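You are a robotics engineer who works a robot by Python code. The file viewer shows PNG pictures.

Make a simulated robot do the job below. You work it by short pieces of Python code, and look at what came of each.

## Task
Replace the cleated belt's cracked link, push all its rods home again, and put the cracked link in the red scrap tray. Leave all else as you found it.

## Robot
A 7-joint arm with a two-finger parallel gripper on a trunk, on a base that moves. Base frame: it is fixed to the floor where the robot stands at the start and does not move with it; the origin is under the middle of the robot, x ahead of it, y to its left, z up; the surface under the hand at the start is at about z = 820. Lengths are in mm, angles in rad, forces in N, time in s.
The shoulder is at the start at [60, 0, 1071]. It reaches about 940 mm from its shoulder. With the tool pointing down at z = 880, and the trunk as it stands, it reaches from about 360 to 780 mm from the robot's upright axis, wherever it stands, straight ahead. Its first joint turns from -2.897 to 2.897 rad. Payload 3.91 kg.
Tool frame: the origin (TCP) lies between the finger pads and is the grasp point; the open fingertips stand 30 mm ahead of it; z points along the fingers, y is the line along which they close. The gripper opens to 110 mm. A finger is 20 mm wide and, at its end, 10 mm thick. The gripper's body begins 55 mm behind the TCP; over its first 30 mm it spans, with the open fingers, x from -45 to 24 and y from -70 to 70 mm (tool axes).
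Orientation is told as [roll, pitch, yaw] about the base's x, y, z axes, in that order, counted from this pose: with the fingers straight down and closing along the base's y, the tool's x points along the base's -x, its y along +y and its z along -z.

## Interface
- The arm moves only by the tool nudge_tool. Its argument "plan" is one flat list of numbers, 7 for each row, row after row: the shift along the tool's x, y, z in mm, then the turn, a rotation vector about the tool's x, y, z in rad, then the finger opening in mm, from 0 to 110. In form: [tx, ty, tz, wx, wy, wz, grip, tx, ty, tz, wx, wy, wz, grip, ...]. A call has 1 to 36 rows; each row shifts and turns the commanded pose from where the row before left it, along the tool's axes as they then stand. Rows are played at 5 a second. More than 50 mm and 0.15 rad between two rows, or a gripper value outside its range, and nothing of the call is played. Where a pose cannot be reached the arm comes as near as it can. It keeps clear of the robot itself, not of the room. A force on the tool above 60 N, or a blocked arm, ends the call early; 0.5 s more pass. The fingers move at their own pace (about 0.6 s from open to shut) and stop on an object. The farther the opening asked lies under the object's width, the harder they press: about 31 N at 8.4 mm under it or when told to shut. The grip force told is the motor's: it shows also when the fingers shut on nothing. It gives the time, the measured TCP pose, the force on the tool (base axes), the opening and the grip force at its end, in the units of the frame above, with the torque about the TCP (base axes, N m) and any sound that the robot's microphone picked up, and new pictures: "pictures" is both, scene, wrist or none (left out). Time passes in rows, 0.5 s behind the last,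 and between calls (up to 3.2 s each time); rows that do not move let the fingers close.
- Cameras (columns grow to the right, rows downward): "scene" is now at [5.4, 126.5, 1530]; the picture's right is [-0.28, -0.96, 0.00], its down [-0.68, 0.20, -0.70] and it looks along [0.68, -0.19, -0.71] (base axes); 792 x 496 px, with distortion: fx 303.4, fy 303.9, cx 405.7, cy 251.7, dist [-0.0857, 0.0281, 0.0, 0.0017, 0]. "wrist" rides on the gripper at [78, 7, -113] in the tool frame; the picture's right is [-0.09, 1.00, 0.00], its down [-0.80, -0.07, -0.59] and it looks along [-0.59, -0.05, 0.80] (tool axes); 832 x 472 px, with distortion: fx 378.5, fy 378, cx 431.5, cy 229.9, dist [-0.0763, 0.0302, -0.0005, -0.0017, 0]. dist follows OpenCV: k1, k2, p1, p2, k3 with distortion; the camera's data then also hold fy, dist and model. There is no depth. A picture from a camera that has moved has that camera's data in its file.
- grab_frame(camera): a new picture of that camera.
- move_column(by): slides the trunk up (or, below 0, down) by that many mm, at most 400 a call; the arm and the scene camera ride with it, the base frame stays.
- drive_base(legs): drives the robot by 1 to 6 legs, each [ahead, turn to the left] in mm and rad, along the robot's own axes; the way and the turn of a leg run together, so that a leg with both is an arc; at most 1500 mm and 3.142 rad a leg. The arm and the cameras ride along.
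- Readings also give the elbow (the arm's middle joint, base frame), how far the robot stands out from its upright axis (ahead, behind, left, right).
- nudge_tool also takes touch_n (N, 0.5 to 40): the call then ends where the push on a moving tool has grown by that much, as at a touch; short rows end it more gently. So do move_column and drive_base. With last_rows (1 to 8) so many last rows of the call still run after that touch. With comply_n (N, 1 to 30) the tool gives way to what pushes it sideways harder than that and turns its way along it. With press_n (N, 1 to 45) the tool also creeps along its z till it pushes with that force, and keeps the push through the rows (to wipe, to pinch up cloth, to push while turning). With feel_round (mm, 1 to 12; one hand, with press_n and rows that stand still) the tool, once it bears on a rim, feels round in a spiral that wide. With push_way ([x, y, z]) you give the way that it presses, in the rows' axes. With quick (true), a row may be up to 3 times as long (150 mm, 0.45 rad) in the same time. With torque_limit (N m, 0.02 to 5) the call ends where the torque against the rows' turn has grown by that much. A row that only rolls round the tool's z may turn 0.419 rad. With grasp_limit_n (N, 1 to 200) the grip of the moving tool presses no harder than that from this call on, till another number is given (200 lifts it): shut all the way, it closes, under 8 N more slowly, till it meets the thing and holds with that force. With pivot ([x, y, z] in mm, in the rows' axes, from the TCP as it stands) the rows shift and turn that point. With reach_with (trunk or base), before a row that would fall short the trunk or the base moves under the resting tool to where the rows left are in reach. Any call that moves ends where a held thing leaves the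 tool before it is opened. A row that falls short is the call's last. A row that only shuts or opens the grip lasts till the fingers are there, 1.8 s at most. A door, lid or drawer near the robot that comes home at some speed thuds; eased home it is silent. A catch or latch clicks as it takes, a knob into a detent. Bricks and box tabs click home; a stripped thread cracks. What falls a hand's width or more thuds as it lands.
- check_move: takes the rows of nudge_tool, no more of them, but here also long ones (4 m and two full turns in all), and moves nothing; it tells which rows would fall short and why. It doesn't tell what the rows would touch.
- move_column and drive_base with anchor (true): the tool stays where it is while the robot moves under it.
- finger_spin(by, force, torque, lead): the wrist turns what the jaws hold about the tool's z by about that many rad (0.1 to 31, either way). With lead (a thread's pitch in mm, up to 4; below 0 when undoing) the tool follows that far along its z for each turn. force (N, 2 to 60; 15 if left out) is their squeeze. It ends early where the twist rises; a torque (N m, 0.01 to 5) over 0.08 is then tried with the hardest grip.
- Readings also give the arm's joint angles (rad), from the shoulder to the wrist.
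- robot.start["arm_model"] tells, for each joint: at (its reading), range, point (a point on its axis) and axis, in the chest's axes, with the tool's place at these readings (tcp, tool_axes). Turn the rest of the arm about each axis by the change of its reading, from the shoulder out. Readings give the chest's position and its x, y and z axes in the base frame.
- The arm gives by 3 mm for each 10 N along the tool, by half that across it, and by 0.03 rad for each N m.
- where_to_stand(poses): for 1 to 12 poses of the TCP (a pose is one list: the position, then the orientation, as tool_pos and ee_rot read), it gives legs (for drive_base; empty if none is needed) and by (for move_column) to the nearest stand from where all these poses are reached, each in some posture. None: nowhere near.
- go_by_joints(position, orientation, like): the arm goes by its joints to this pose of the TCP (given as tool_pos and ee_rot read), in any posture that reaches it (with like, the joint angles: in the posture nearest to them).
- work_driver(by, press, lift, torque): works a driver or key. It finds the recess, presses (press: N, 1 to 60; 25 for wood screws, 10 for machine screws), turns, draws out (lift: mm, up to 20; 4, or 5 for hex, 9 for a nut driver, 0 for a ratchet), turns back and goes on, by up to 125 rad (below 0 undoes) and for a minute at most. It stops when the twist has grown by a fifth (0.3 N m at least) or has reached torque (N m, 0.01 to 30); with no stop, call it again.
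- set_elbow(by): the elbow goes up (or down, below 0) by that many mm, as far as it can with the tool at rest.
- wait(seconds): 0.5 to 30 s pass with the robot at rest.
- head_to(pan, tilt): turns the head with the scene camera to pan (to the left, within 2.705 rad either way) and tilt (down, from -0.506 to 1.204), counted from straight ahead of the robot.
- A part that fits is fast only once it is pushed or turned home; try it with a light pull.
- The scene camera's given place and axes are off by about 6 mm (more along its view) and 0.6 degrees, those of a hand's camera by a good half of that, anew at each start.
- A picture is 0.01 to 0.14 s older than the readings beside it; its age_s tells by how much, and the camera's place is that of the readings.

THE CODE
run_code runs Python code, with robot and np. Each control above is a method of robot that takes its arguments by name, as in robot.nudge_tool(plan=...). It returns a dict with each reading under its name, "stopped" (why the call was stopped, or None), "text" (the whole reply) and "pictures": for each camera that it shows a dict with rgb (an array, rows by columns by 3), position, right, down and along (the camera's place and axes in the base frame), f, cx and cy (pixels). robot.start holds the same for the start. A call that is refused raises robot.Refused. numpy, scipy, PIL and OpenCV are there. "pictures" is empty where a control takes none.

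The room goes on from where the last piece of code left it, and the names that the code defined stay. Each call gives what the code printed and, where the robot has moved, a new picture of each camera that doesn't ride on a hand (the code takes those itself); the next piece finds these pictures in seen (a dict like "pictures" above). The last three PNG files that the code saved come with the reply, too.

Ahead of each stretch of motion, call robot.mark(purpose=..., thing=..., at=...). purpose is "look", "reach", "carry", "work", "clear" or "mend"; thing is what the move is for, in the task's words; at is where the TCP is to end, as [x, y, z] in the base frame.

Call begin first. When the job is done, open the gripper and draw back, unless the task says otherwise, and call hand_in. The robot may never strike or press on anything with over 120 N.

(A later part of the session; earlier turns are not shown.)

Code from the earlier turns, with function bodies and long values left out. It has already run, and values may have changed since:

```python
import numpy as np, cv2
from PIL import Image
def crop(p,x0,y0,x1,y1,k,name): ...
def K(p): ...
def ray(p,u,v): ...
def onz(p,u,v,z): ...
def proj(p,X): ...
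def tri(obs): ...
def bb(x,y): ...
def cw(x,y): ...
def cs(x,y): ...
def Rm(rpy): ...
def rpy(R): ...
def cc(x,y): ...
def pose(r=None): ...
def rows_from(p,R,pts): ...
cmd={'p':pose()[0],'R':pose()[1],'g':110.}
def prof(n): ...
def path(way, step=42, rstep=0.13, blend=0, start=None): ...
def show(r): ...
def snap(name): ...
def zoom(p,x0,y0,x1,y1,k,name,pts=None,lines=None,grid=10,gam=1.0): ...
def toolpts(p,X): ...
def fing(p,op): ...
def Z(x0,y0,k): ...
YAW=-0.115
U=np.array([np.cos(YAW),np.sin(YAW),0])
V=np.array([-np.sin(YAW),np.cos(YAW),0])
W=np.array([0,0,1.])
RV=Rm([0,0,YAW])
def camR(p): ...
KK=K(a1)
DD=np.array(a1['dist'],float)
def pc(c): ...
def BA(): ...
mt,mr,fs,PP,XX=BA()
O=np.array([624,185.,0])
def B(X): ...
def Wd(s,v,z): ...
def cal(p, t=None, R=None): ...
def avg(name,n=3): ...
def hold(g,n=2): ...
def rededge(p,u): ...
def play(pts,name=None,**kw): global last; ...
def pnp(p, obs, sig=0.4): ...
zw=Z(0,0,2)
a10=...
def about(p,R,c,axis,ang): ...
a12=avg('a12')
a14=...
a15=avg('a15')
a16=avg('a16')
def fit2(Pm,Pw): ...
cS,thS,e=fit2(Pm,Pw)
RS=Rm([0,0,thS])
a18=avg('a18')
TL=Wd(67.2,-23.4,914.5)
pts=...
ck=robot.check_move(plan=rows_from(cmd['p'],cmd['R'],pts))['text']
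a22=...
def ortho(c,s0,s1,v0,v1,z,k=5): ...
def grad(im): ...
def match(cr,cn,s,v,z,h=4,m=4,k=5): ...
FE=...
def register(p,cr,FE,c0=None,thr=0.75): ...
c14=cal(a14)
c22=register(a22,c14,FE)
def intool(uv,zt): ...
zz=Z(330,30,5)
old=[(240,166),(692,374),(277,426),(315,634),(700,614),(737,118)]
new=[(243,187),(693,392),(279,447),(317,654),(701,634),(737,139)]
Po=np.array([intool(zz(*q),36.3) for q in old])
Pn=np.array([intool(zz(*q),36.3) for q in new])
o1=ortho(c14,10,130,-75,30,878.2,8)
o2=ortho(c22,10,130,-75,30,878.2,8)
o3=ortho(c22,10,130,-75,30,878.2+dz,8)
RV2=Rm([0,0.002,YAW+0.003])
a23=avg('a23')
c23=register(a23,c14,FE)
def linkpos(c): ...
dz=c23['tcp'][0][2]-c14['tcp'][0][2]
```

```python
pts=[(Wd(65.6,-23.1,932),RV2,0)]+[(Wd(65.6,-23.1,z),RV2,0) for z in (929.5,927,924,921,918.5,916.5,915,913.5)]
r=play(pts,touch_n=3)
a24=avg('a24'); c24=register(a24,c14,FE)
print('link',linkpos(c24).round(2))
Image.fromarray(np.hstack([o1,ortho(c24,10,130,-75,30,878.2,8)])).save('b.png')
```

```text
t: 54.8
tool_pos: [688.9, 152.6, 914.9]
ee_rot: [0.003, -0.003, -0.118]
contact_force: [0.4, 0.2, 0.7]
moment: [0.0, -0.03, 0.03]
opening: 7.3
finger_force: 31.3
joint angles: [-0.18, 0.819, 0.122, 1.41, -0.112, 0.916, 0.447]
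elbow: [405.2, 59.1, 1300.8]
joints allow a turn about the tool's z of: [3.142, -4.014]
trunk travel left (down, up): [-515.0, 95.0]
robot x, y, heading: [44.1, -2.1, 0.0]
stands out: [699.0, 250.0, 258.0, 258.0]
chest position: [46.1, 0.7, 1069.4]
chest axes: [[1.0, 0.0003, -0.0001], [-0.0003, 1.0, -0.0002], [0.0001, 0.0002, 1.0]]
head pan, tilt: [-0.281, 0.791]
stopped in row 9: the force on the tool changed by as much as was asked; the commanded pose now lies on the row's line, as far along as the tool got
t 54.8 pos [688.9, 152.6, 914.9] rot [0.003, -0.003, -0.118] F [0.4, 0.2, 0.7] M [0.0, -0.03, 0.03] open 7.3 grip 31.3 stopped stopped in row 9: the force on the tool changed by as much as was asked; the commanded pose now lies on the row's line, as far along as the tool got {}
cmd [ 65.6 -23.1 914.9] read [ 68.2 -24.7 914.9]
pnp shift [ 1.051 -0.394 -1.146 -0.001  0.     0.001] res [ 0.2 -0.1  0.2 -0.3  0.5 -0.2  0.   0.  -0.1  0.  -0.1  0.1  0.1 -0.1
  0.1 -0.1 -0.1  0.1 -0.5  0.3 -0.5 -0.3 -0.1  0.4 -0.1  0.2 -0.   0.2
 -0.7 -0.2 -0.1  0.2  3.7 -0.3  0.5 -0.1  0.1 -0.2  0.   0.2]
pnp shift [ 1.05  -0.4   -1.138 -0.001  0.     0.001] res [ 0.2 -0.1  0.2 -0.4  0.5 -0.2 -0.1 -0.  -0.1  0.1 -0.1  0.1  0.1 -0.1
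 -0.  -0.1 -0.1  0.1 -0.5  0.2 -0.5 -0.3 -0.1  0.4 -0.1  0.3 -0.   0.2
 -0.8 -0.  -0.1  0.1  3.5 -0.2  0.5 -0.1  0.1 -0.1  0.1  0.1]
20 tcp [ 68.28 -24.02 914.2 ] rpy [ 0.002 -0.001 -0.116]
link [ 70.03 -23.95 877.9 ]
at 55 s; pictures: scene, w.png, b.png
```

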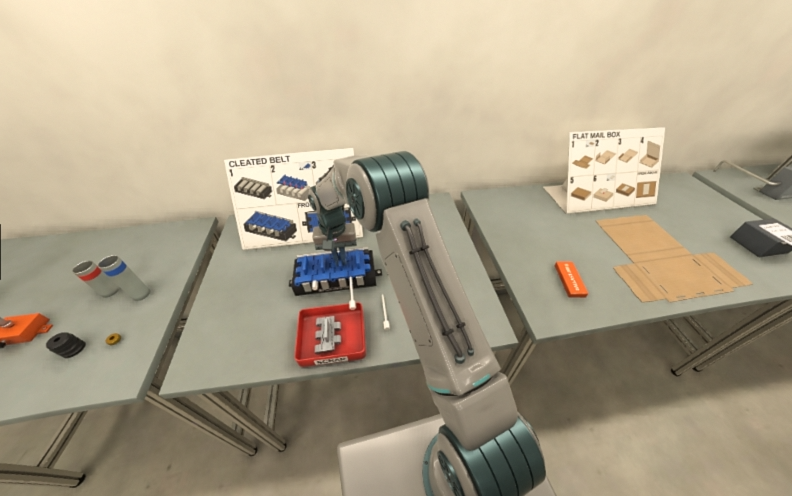

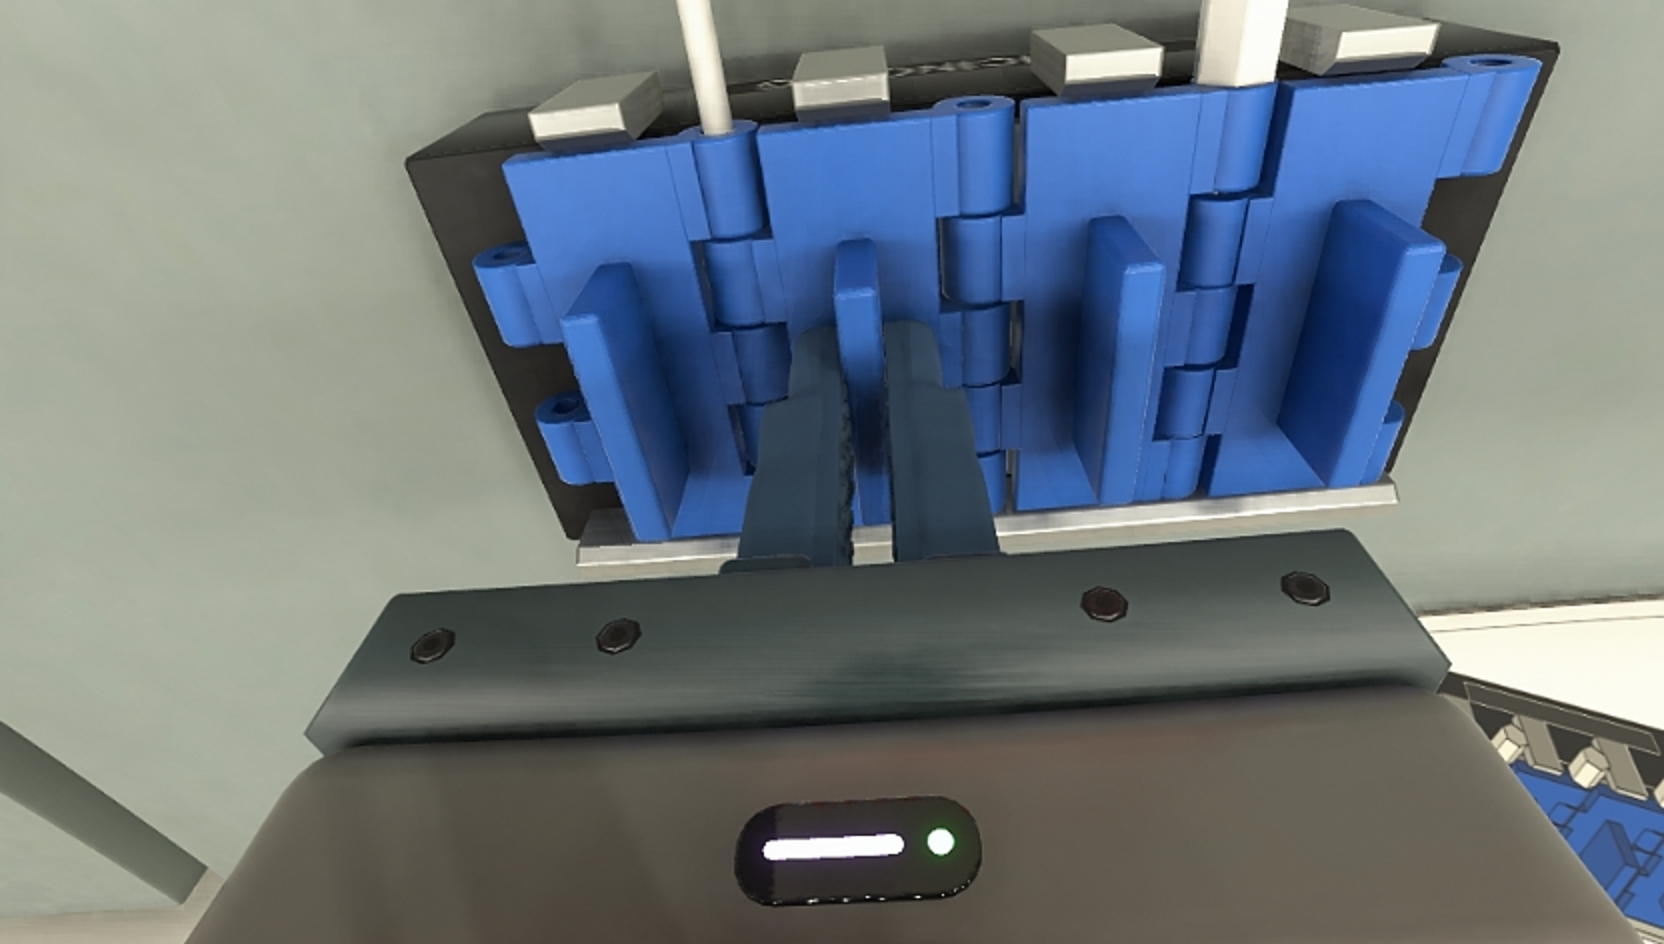

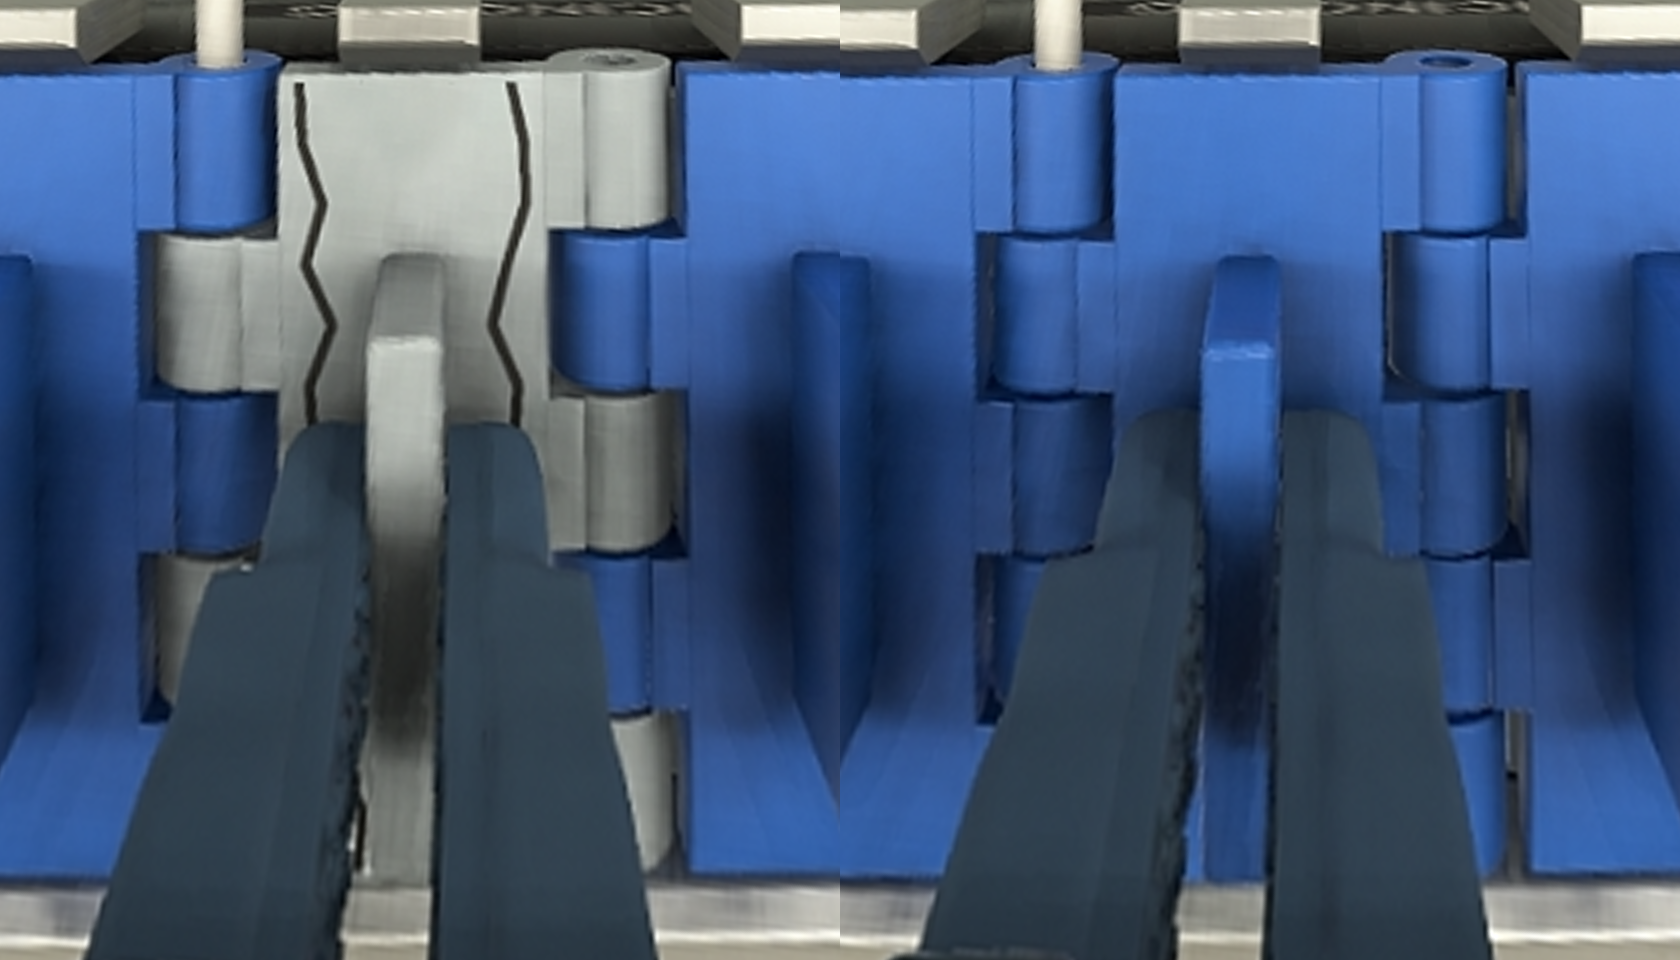

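```python
cmd['p']=Wd(67.9,-23.7,914.4); cmd['R']=RV
zoom(a18,380,35,480,220,7,'a.png'); zoom(a16,280,265,340,300,12,'b.png')
c12=cal(a12); z12=Z(330,130,6)
c18=pnp(a18,[(XX['bFRb'],zw(634,302)),(XX['bFRt'],zw(600,356)),(XX['bFLb'],zw(1190,436)),(XX['bFLt'],zw(1228,500)),(XX['bore1'],zw(1193,503)),(XX['bore4'],zw(647,433))])
for z in (860,862,864,866): print(z,B(onz(c12,*z12(590,326),z)).round(1),B(onz(c18,*zw(884,101),z)).round(1))
```

```text
pnp shift [-0.468  0.139 -0.198  0.001  0.001 -0.002] res [-0.6 -0.3  0.1  0.8 -0.1  0.1  0.1  0.1  0.   0.   0.3 -1.1]
860 [-80.4 -51.7 860. ] [-82.8 -50.4 860. ]
862 [-81.7 -51.5 862. ] [-83.2 -50.6 862. ]
864 [-83.  -51.4 864. ] [-83.5 -50.8 864. ]
866 [-84.3 -51.3 866. ] [-83.9 -50.9 866. ]
at 55 s; pictures: a.png, b.png
```

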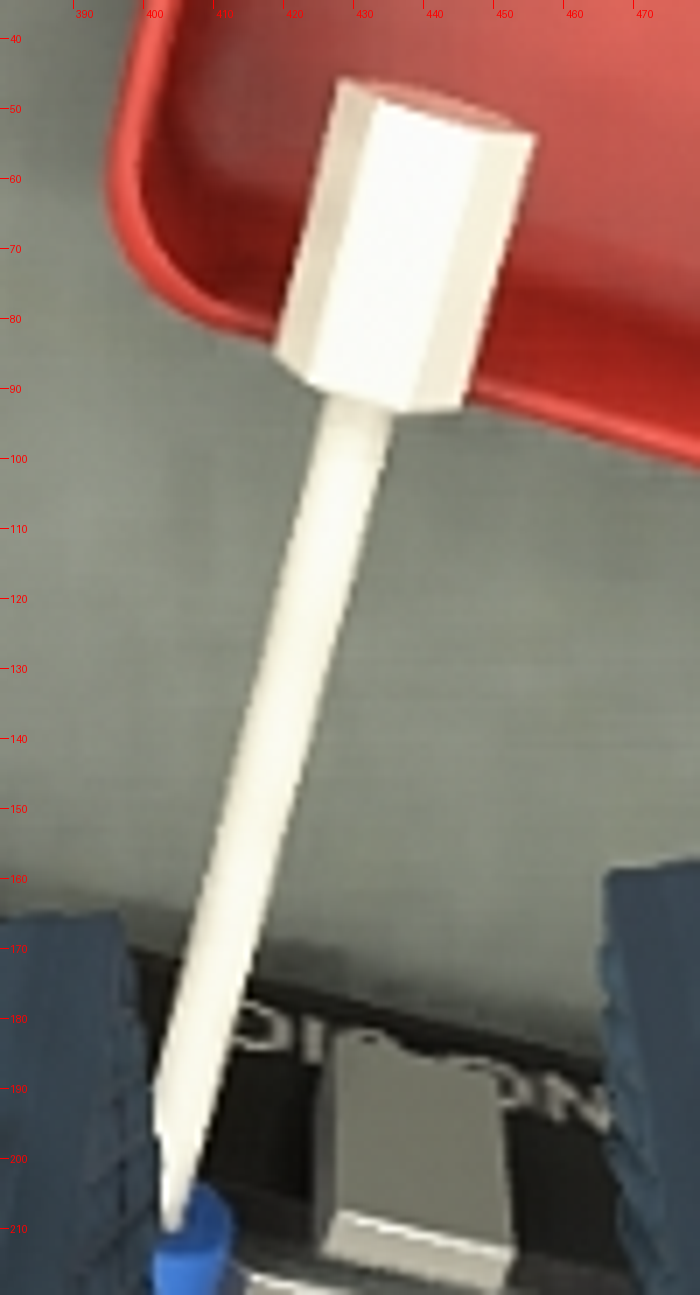

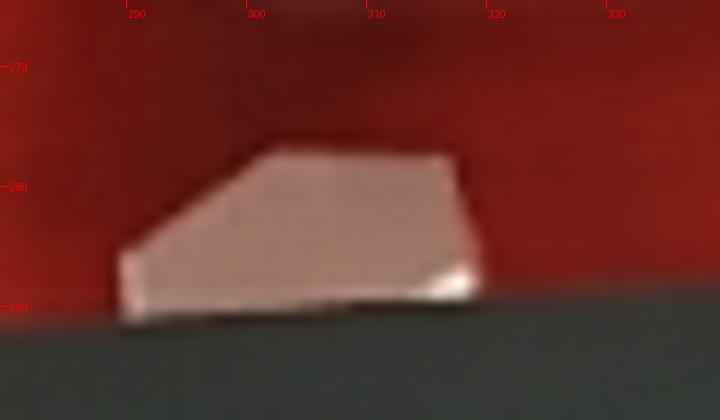

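```python
def Rt(pitch,dyaw=0): return Rm([0,pitch,YAW+dyaw])
robot.mark(purpose='clear',thing='spare link',at=list(Wd(67.9,-23.7,950)))
r=play(hold(24,2))
robot.mark(purpose='reach',thing='rod on the right of the new link',at=list(Wd(-84.9,-51,888.3)))
R3=Rt(-0.058,0.014)
r=play(path([(Wd(67.9,-23.7,955),RV,24),(Wd(-70,-49,945),R3,26),(Wd(-86,-51,907),R3,26)],step=32,blend=20))
a25=avg('a25'); zoom(a25,330,110,540,290,6,'a.png')
```

```text
t 55.5 pos [688.2, 152.4, 915.4] rot [0.003, -0.003, -0.118] F [0.3, -1.0, -0.1] M [0.03, -0.04, -0.01] open 24.1 grip 0.1 stopped None {}
cmd [ 67.9 -23.7 914.4] read [ 67.5 -25.  915.4]
t 57.7 pos [532.1, 145.2, 907.9] rot [0.004, -0.058, -0.098] F [-0.1, 0.1, -1.0] M [0.0, 0.01, -0.02] open 25.8 grip 0.1 stopped None {}
cmd [-86. -51. 907.] read [-86.7 -50.1 907.9]
at 58 s; pictures: scene, w.png, a.png
```

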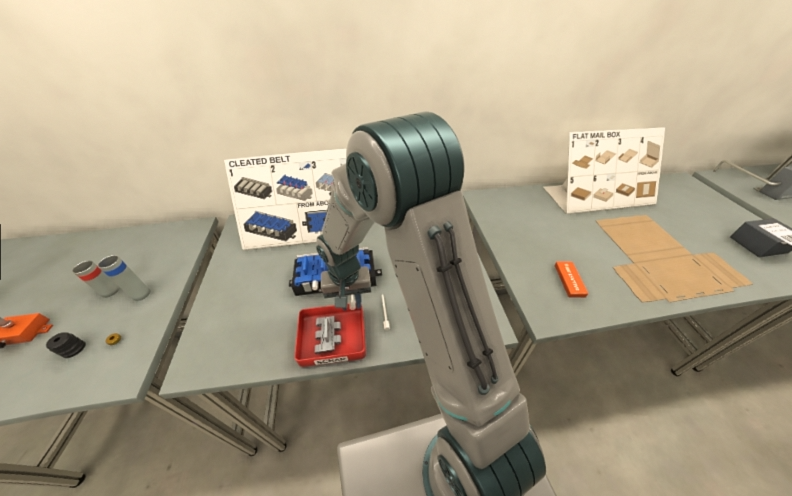

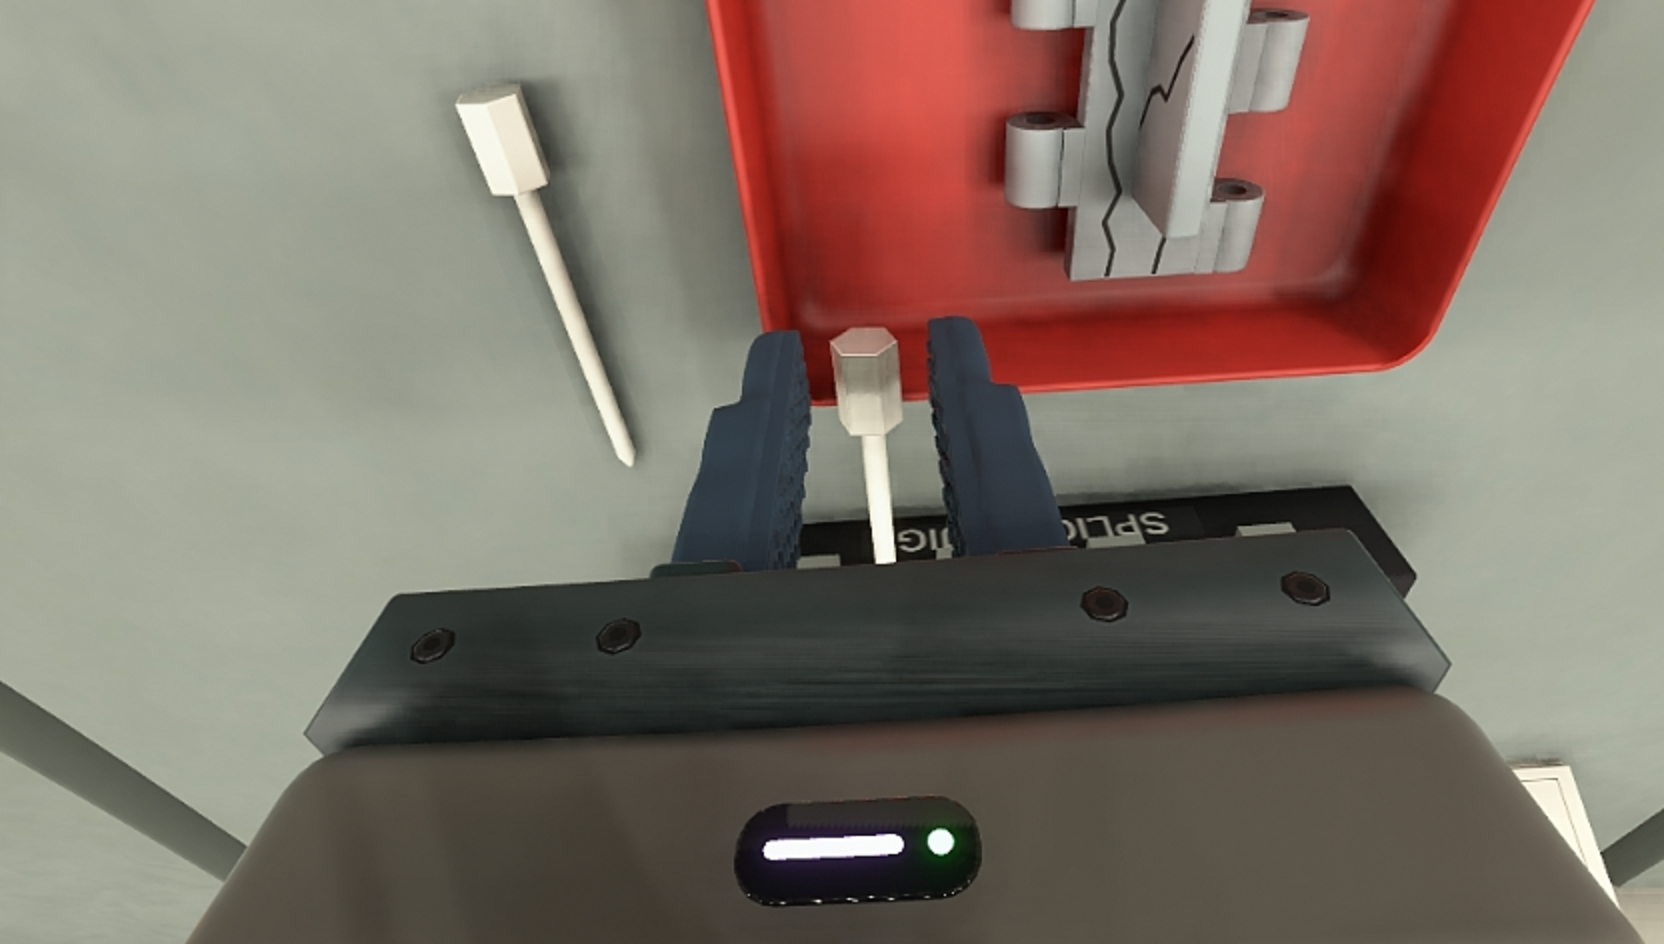

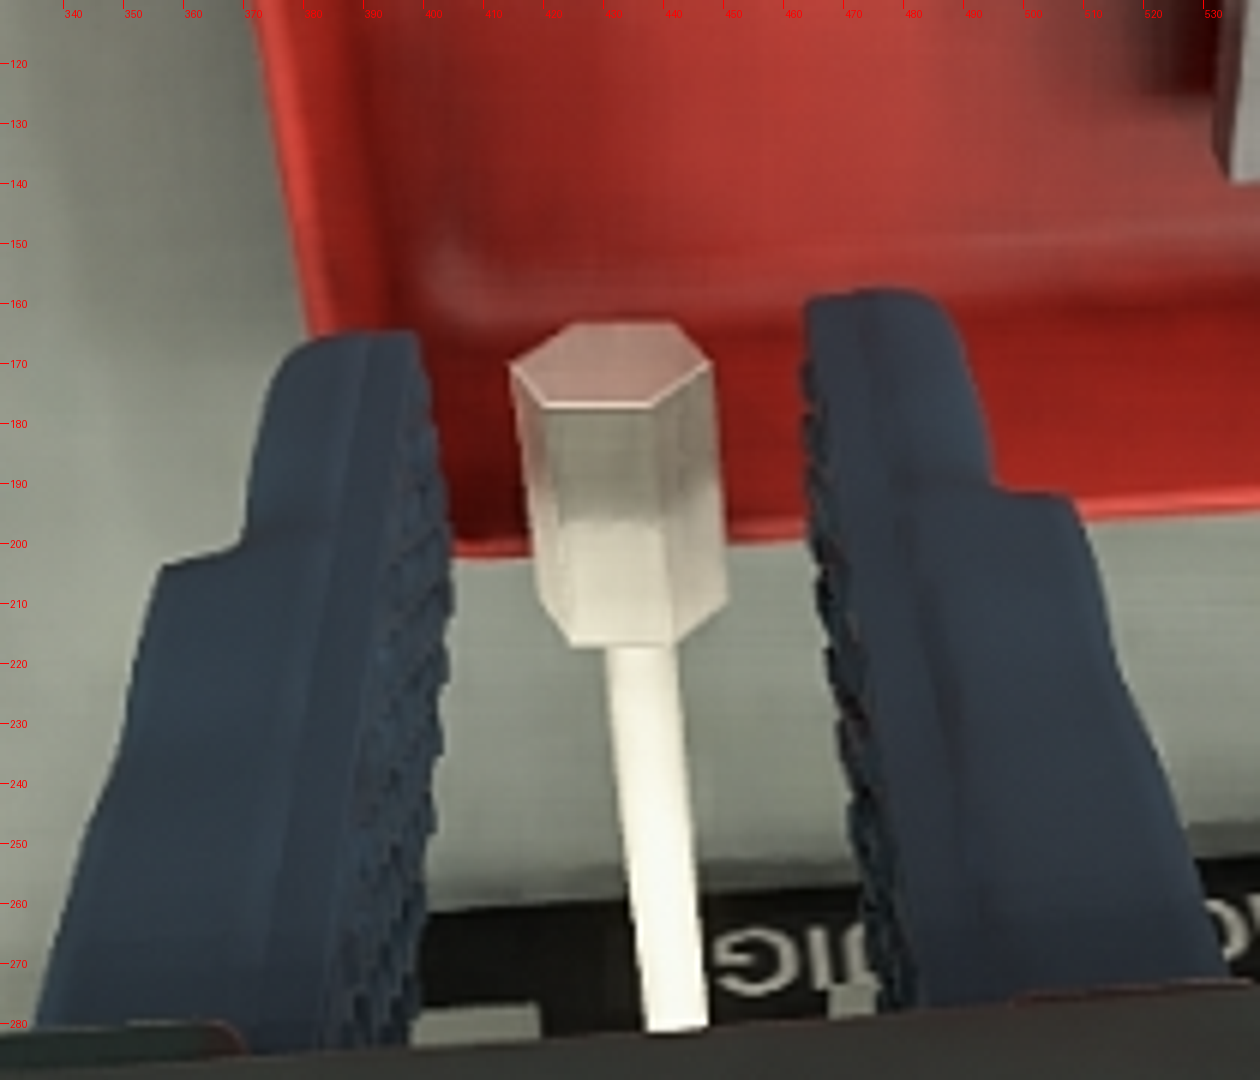

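```python
z25=Z(330,110,6)
def hexpos(uL,uR,width=15.0):
    # end-face centre in the tool frame, depth from the known width across corners
    a=intool(uL,30.); b=intool(uR,30.); k=width/np.linalg.norm(a-b); return (mt+((a+b)/2-mt)*k).round(2)
z5=Z(330,130,7)
print('a4',hexpos(z5(587,362),z5(843,372)),intool(z5(715,367),24.4).round(2))
print('a12',hexpos(z12(481,327),z12(699,323)))
print('a25',hexpos(z25(511,366),z25(712,362)))
for zt in (42,43.5,45): print(intool(z25(611,364),zt).round(2),intool(z25(678,1028),zt).round(2))
c25=cal(a25); print(B(c25['tcp'][0]),B(tri([(c25,*z25(611,364)),(c18,*zw(884,101))])[0]))
```

```text
a4 [ 5.53 -0.19 20.56] [ 3.37 -0.37 24.4 ]
a12 [ 4.51 -1.87 21.18]
a25 [ 2.72 -0.45 36.23]
[-0.29 -0.72 42.  ] [-71.98  -0.7   42.  ]
[-1.08 -0.78 43.5 ] [-73.44  -0.76  43.5 ]
[-1.86 -0.84 45.  ] [-74.91  -0.82  45.  ]
[-86.463 -50.992 907.39 ] [-83.928 -51.225 865.876]
at 58 s; pictures: none, as the robot has not moved
```

```python
G=cmd['p']+R3@np.array([0,-0.5,17.0])
r=play(path([(G,R3,24)],step=8)+[(G,R3,24)]+[(G,R3,0)]*3)
a26=avg('a26'); zoom(a26,330,130,540,290,6,'a.png')
print(B(cal(a26)['tcp'][0]))
```

```text
t 59.7 pos [533.2, 143.1, 891.0] rot [0.004, -0.058, -0.098] F [0.6, 0.2, -0.1] M [0.0, -0.02, -0.03] open 14.5 grip 30.8 stopped None {}
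cmd [-85.  -51.5 890. ] read [-85.4 -52.  891. ]
[-85.355 -51.595 890.52 ]
at 60 s; pictures: scene, w.png, a.png
```

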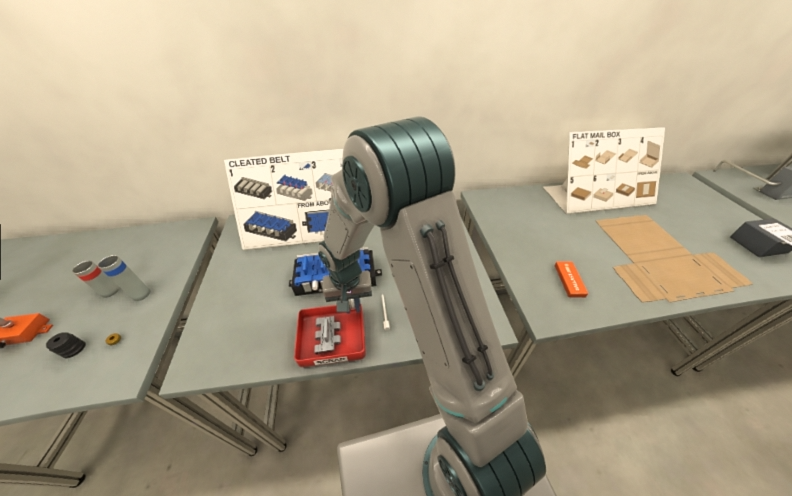

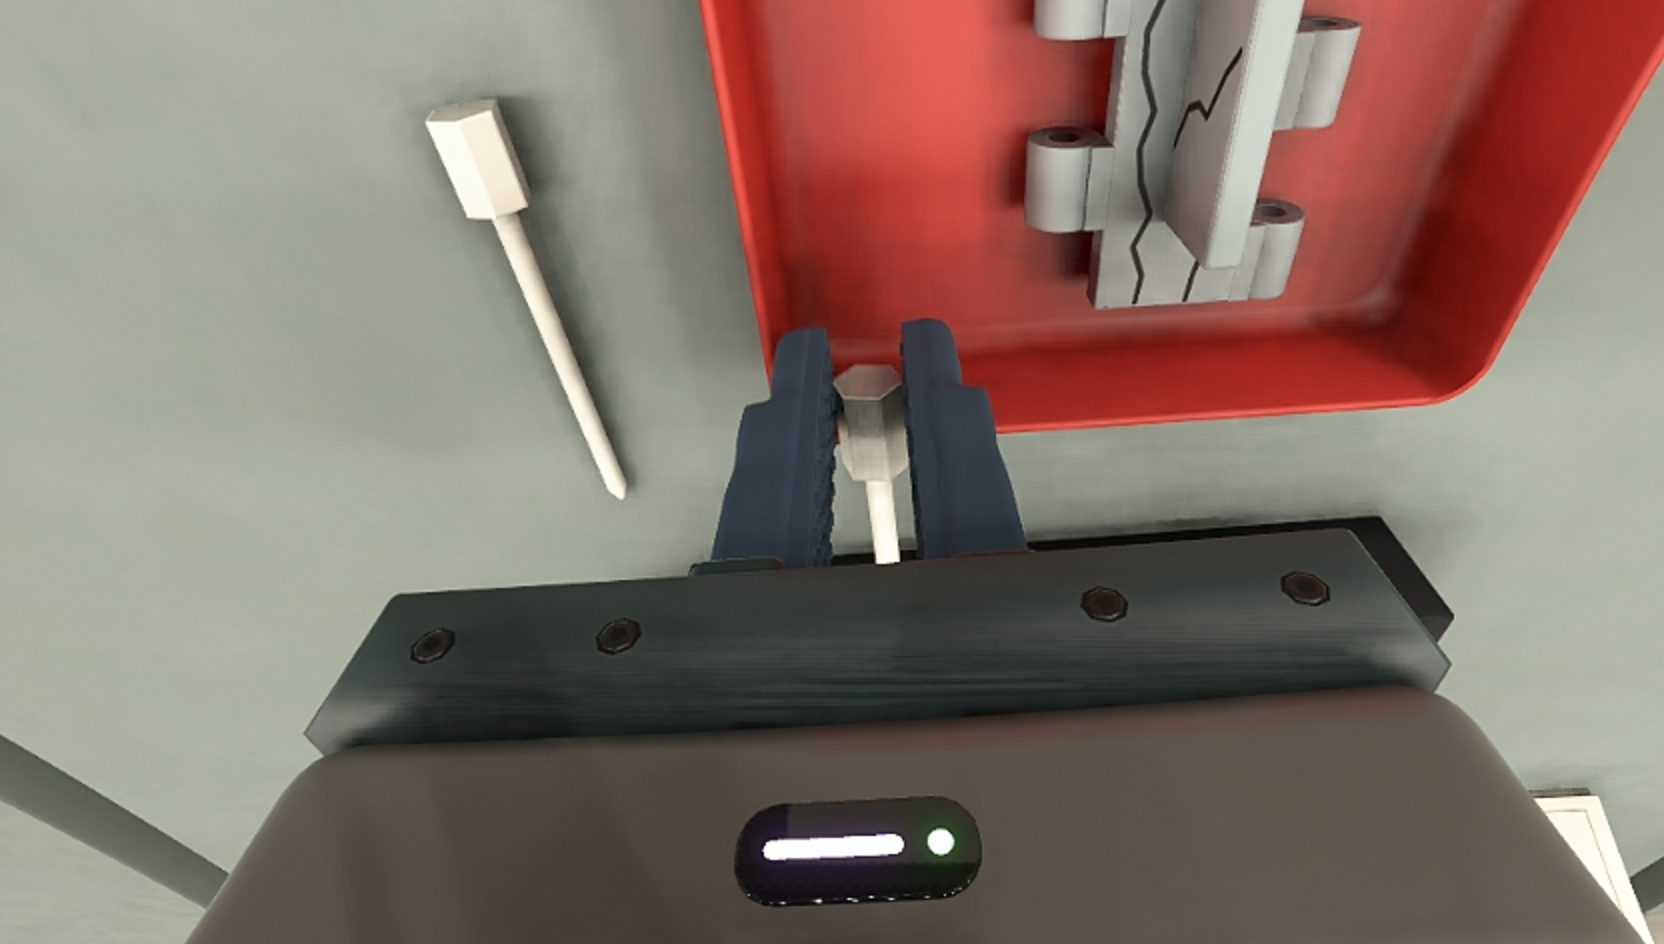

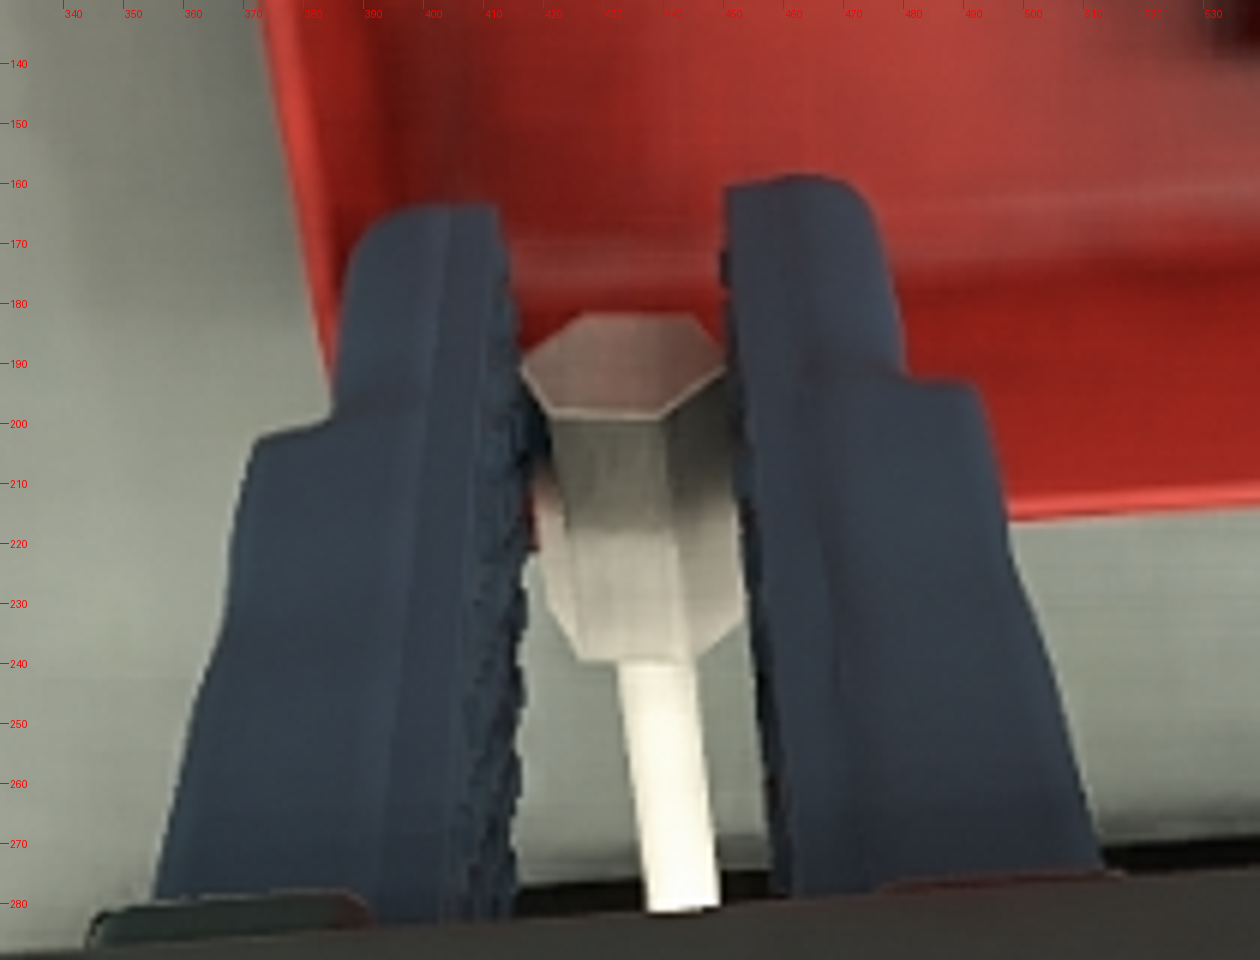

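```python
robot.mark(purpose='work',thing='rod on the right of the new link',at=list(Wd(-2,-49.4,894.6)))
RL=Rt(-0.009,0.0)
pts=[(Wd(-84.4,-50.4,892.4),Rt(-0.033,0.007),0),(Wd(-83,-49.4,894.7),RL,0)]+[(Wd(s,-49.4,894.7),RL,0) for s in np.arange(-78,-7,5.)]
r=play(pts,touch_n=7)
a27=avg('a27'); zoom(a27,300,130,600,290,5,'a.png')
```

```text
t 63.5 pos [610.5, 135.5, 896.0] rot [0.008, -0.006, -0.118] F [-0.3, 1.9, -0.5] M [0.02, 0.01, 0.05] open 14.5 grip 30.8 stopped None {}
cmd [ -8.  -49.4 894.7] read [ -7.7 -50.7 896. ]
at 64 s; pictures: scene, w.png, a.png
```

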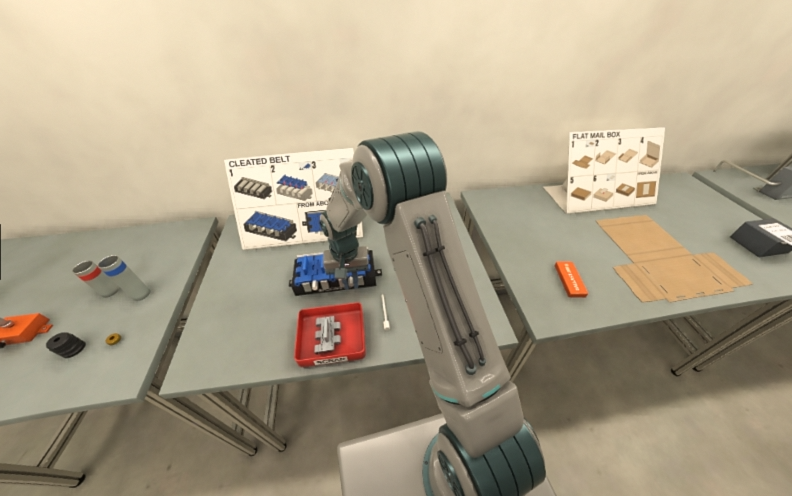

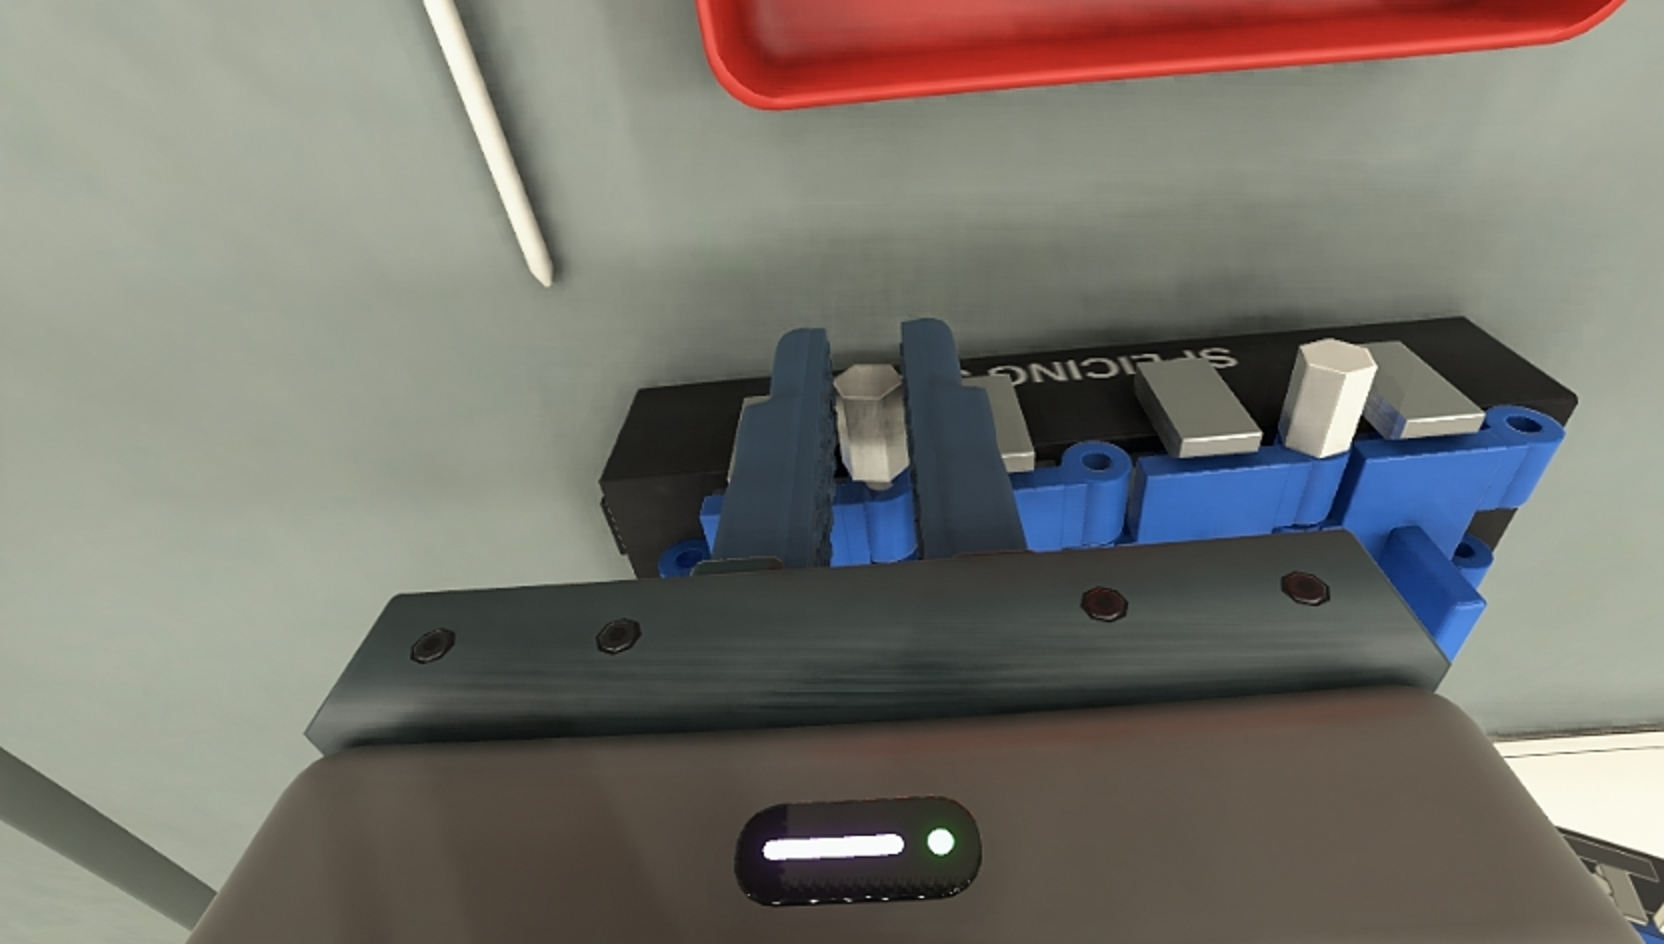

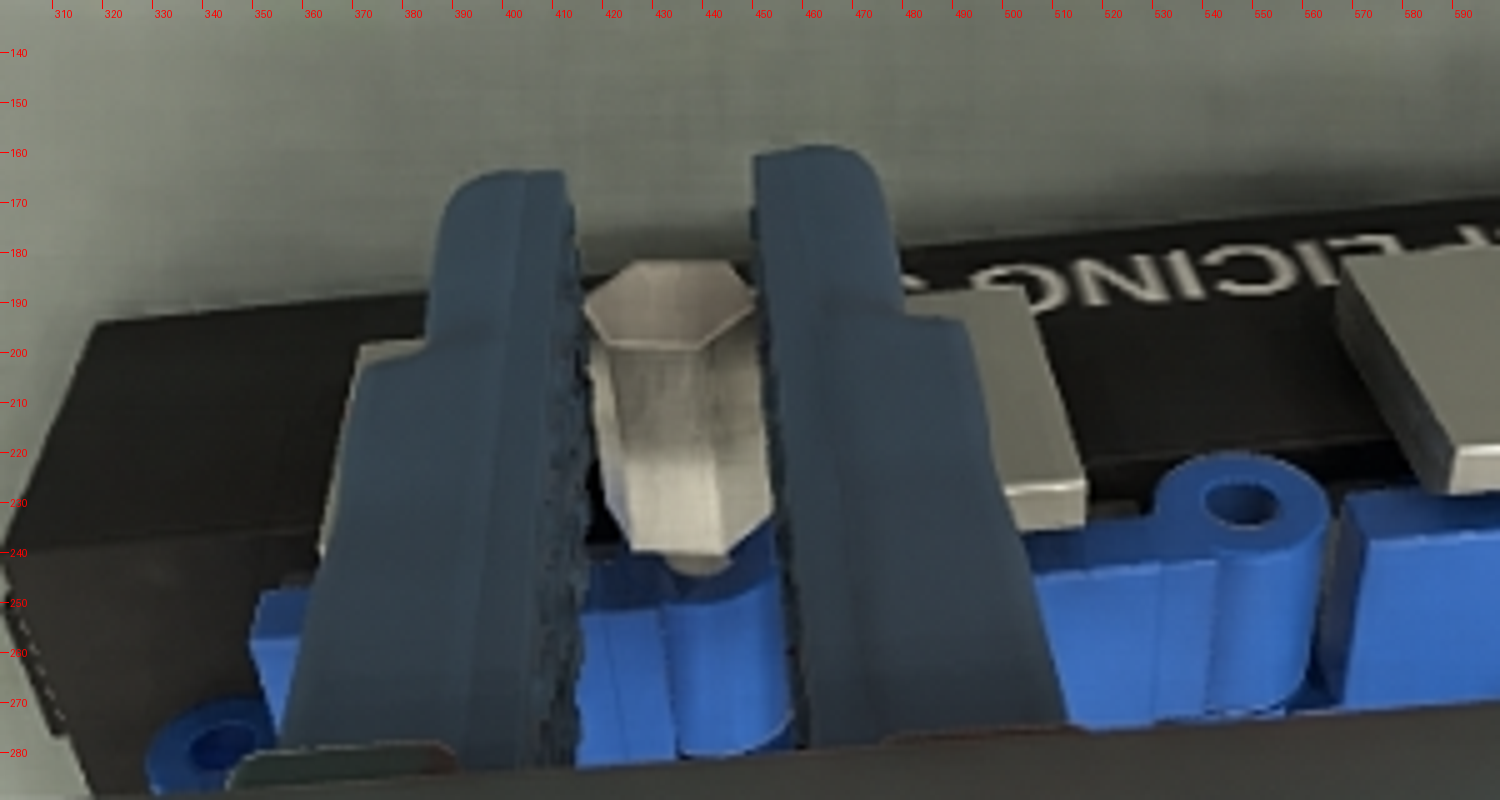

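```python
pts=[(Wd(s,-49.2,894.5),RL,0) for s in (-6,-4.5,-3,-1.8,-0.6,0.6,1.8)]
r=play(pts,touch_n=7)
a28=avg('a28'); zoom(a28,300,130,700,290,4,'a.png'); zoom(a10,300,130,700,290,4,'b.png')
```

```text
t: 65.4
tool_pos: [615.2, 133.8, 896.4]
ee_rot: [0.003, -0.002, -0.118]
contact_force: [-0.1, -0.9, 0.2]
moment: [0.02, 0.0, -0.01]
opening: 14.5
finger_force: 30.9
joint angles: [-0.175, 0.686, 0.113, 1.745, -0.106, 0.712, 0.461]
elbow: [368.7, 52.2, 1340.1]
joints allow a turn about the tool's z of: [3.491, -4.189]
trunk travel left (down, up): [-515.0, 95.0]
robot x, y, heading: [44.1, -2.1, 0.0]
stands out: [626.0, 250.0, 258.0, 258.0]
chest position: [46.0, 0.6, 1069.4]
chest axes: [[1.0, 0.0002, 0.0001], [-0.0002, 1.0, -0.0001], [-0.0001, 0.0001, 1.0]]
head pan, tilt: [-0.281, 0.791]
stopped in row 7: the force on the tool changed by as much as was asked; the commanded pose now lies on the row's line, as far along as the tool got
t 65.4 pos [615.2, 133.8, 896.4] rot [0.003, -0.002, -0.118] F [-0.1, -0.9, 0.2] M [0.02, 0.0, -0.01] open 14.5 grip 30.9 stopped stopped in row 7: the force on the tool changed by as much as was asked; the commanded pose now lies on the row's line, as far along as the tool got {}
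cmd [ -2.9 -49.2 894.5] read [ -2.9 -51.9 896.4]
at 65 s; pictures: scene, w.png, a.png, b.png
```

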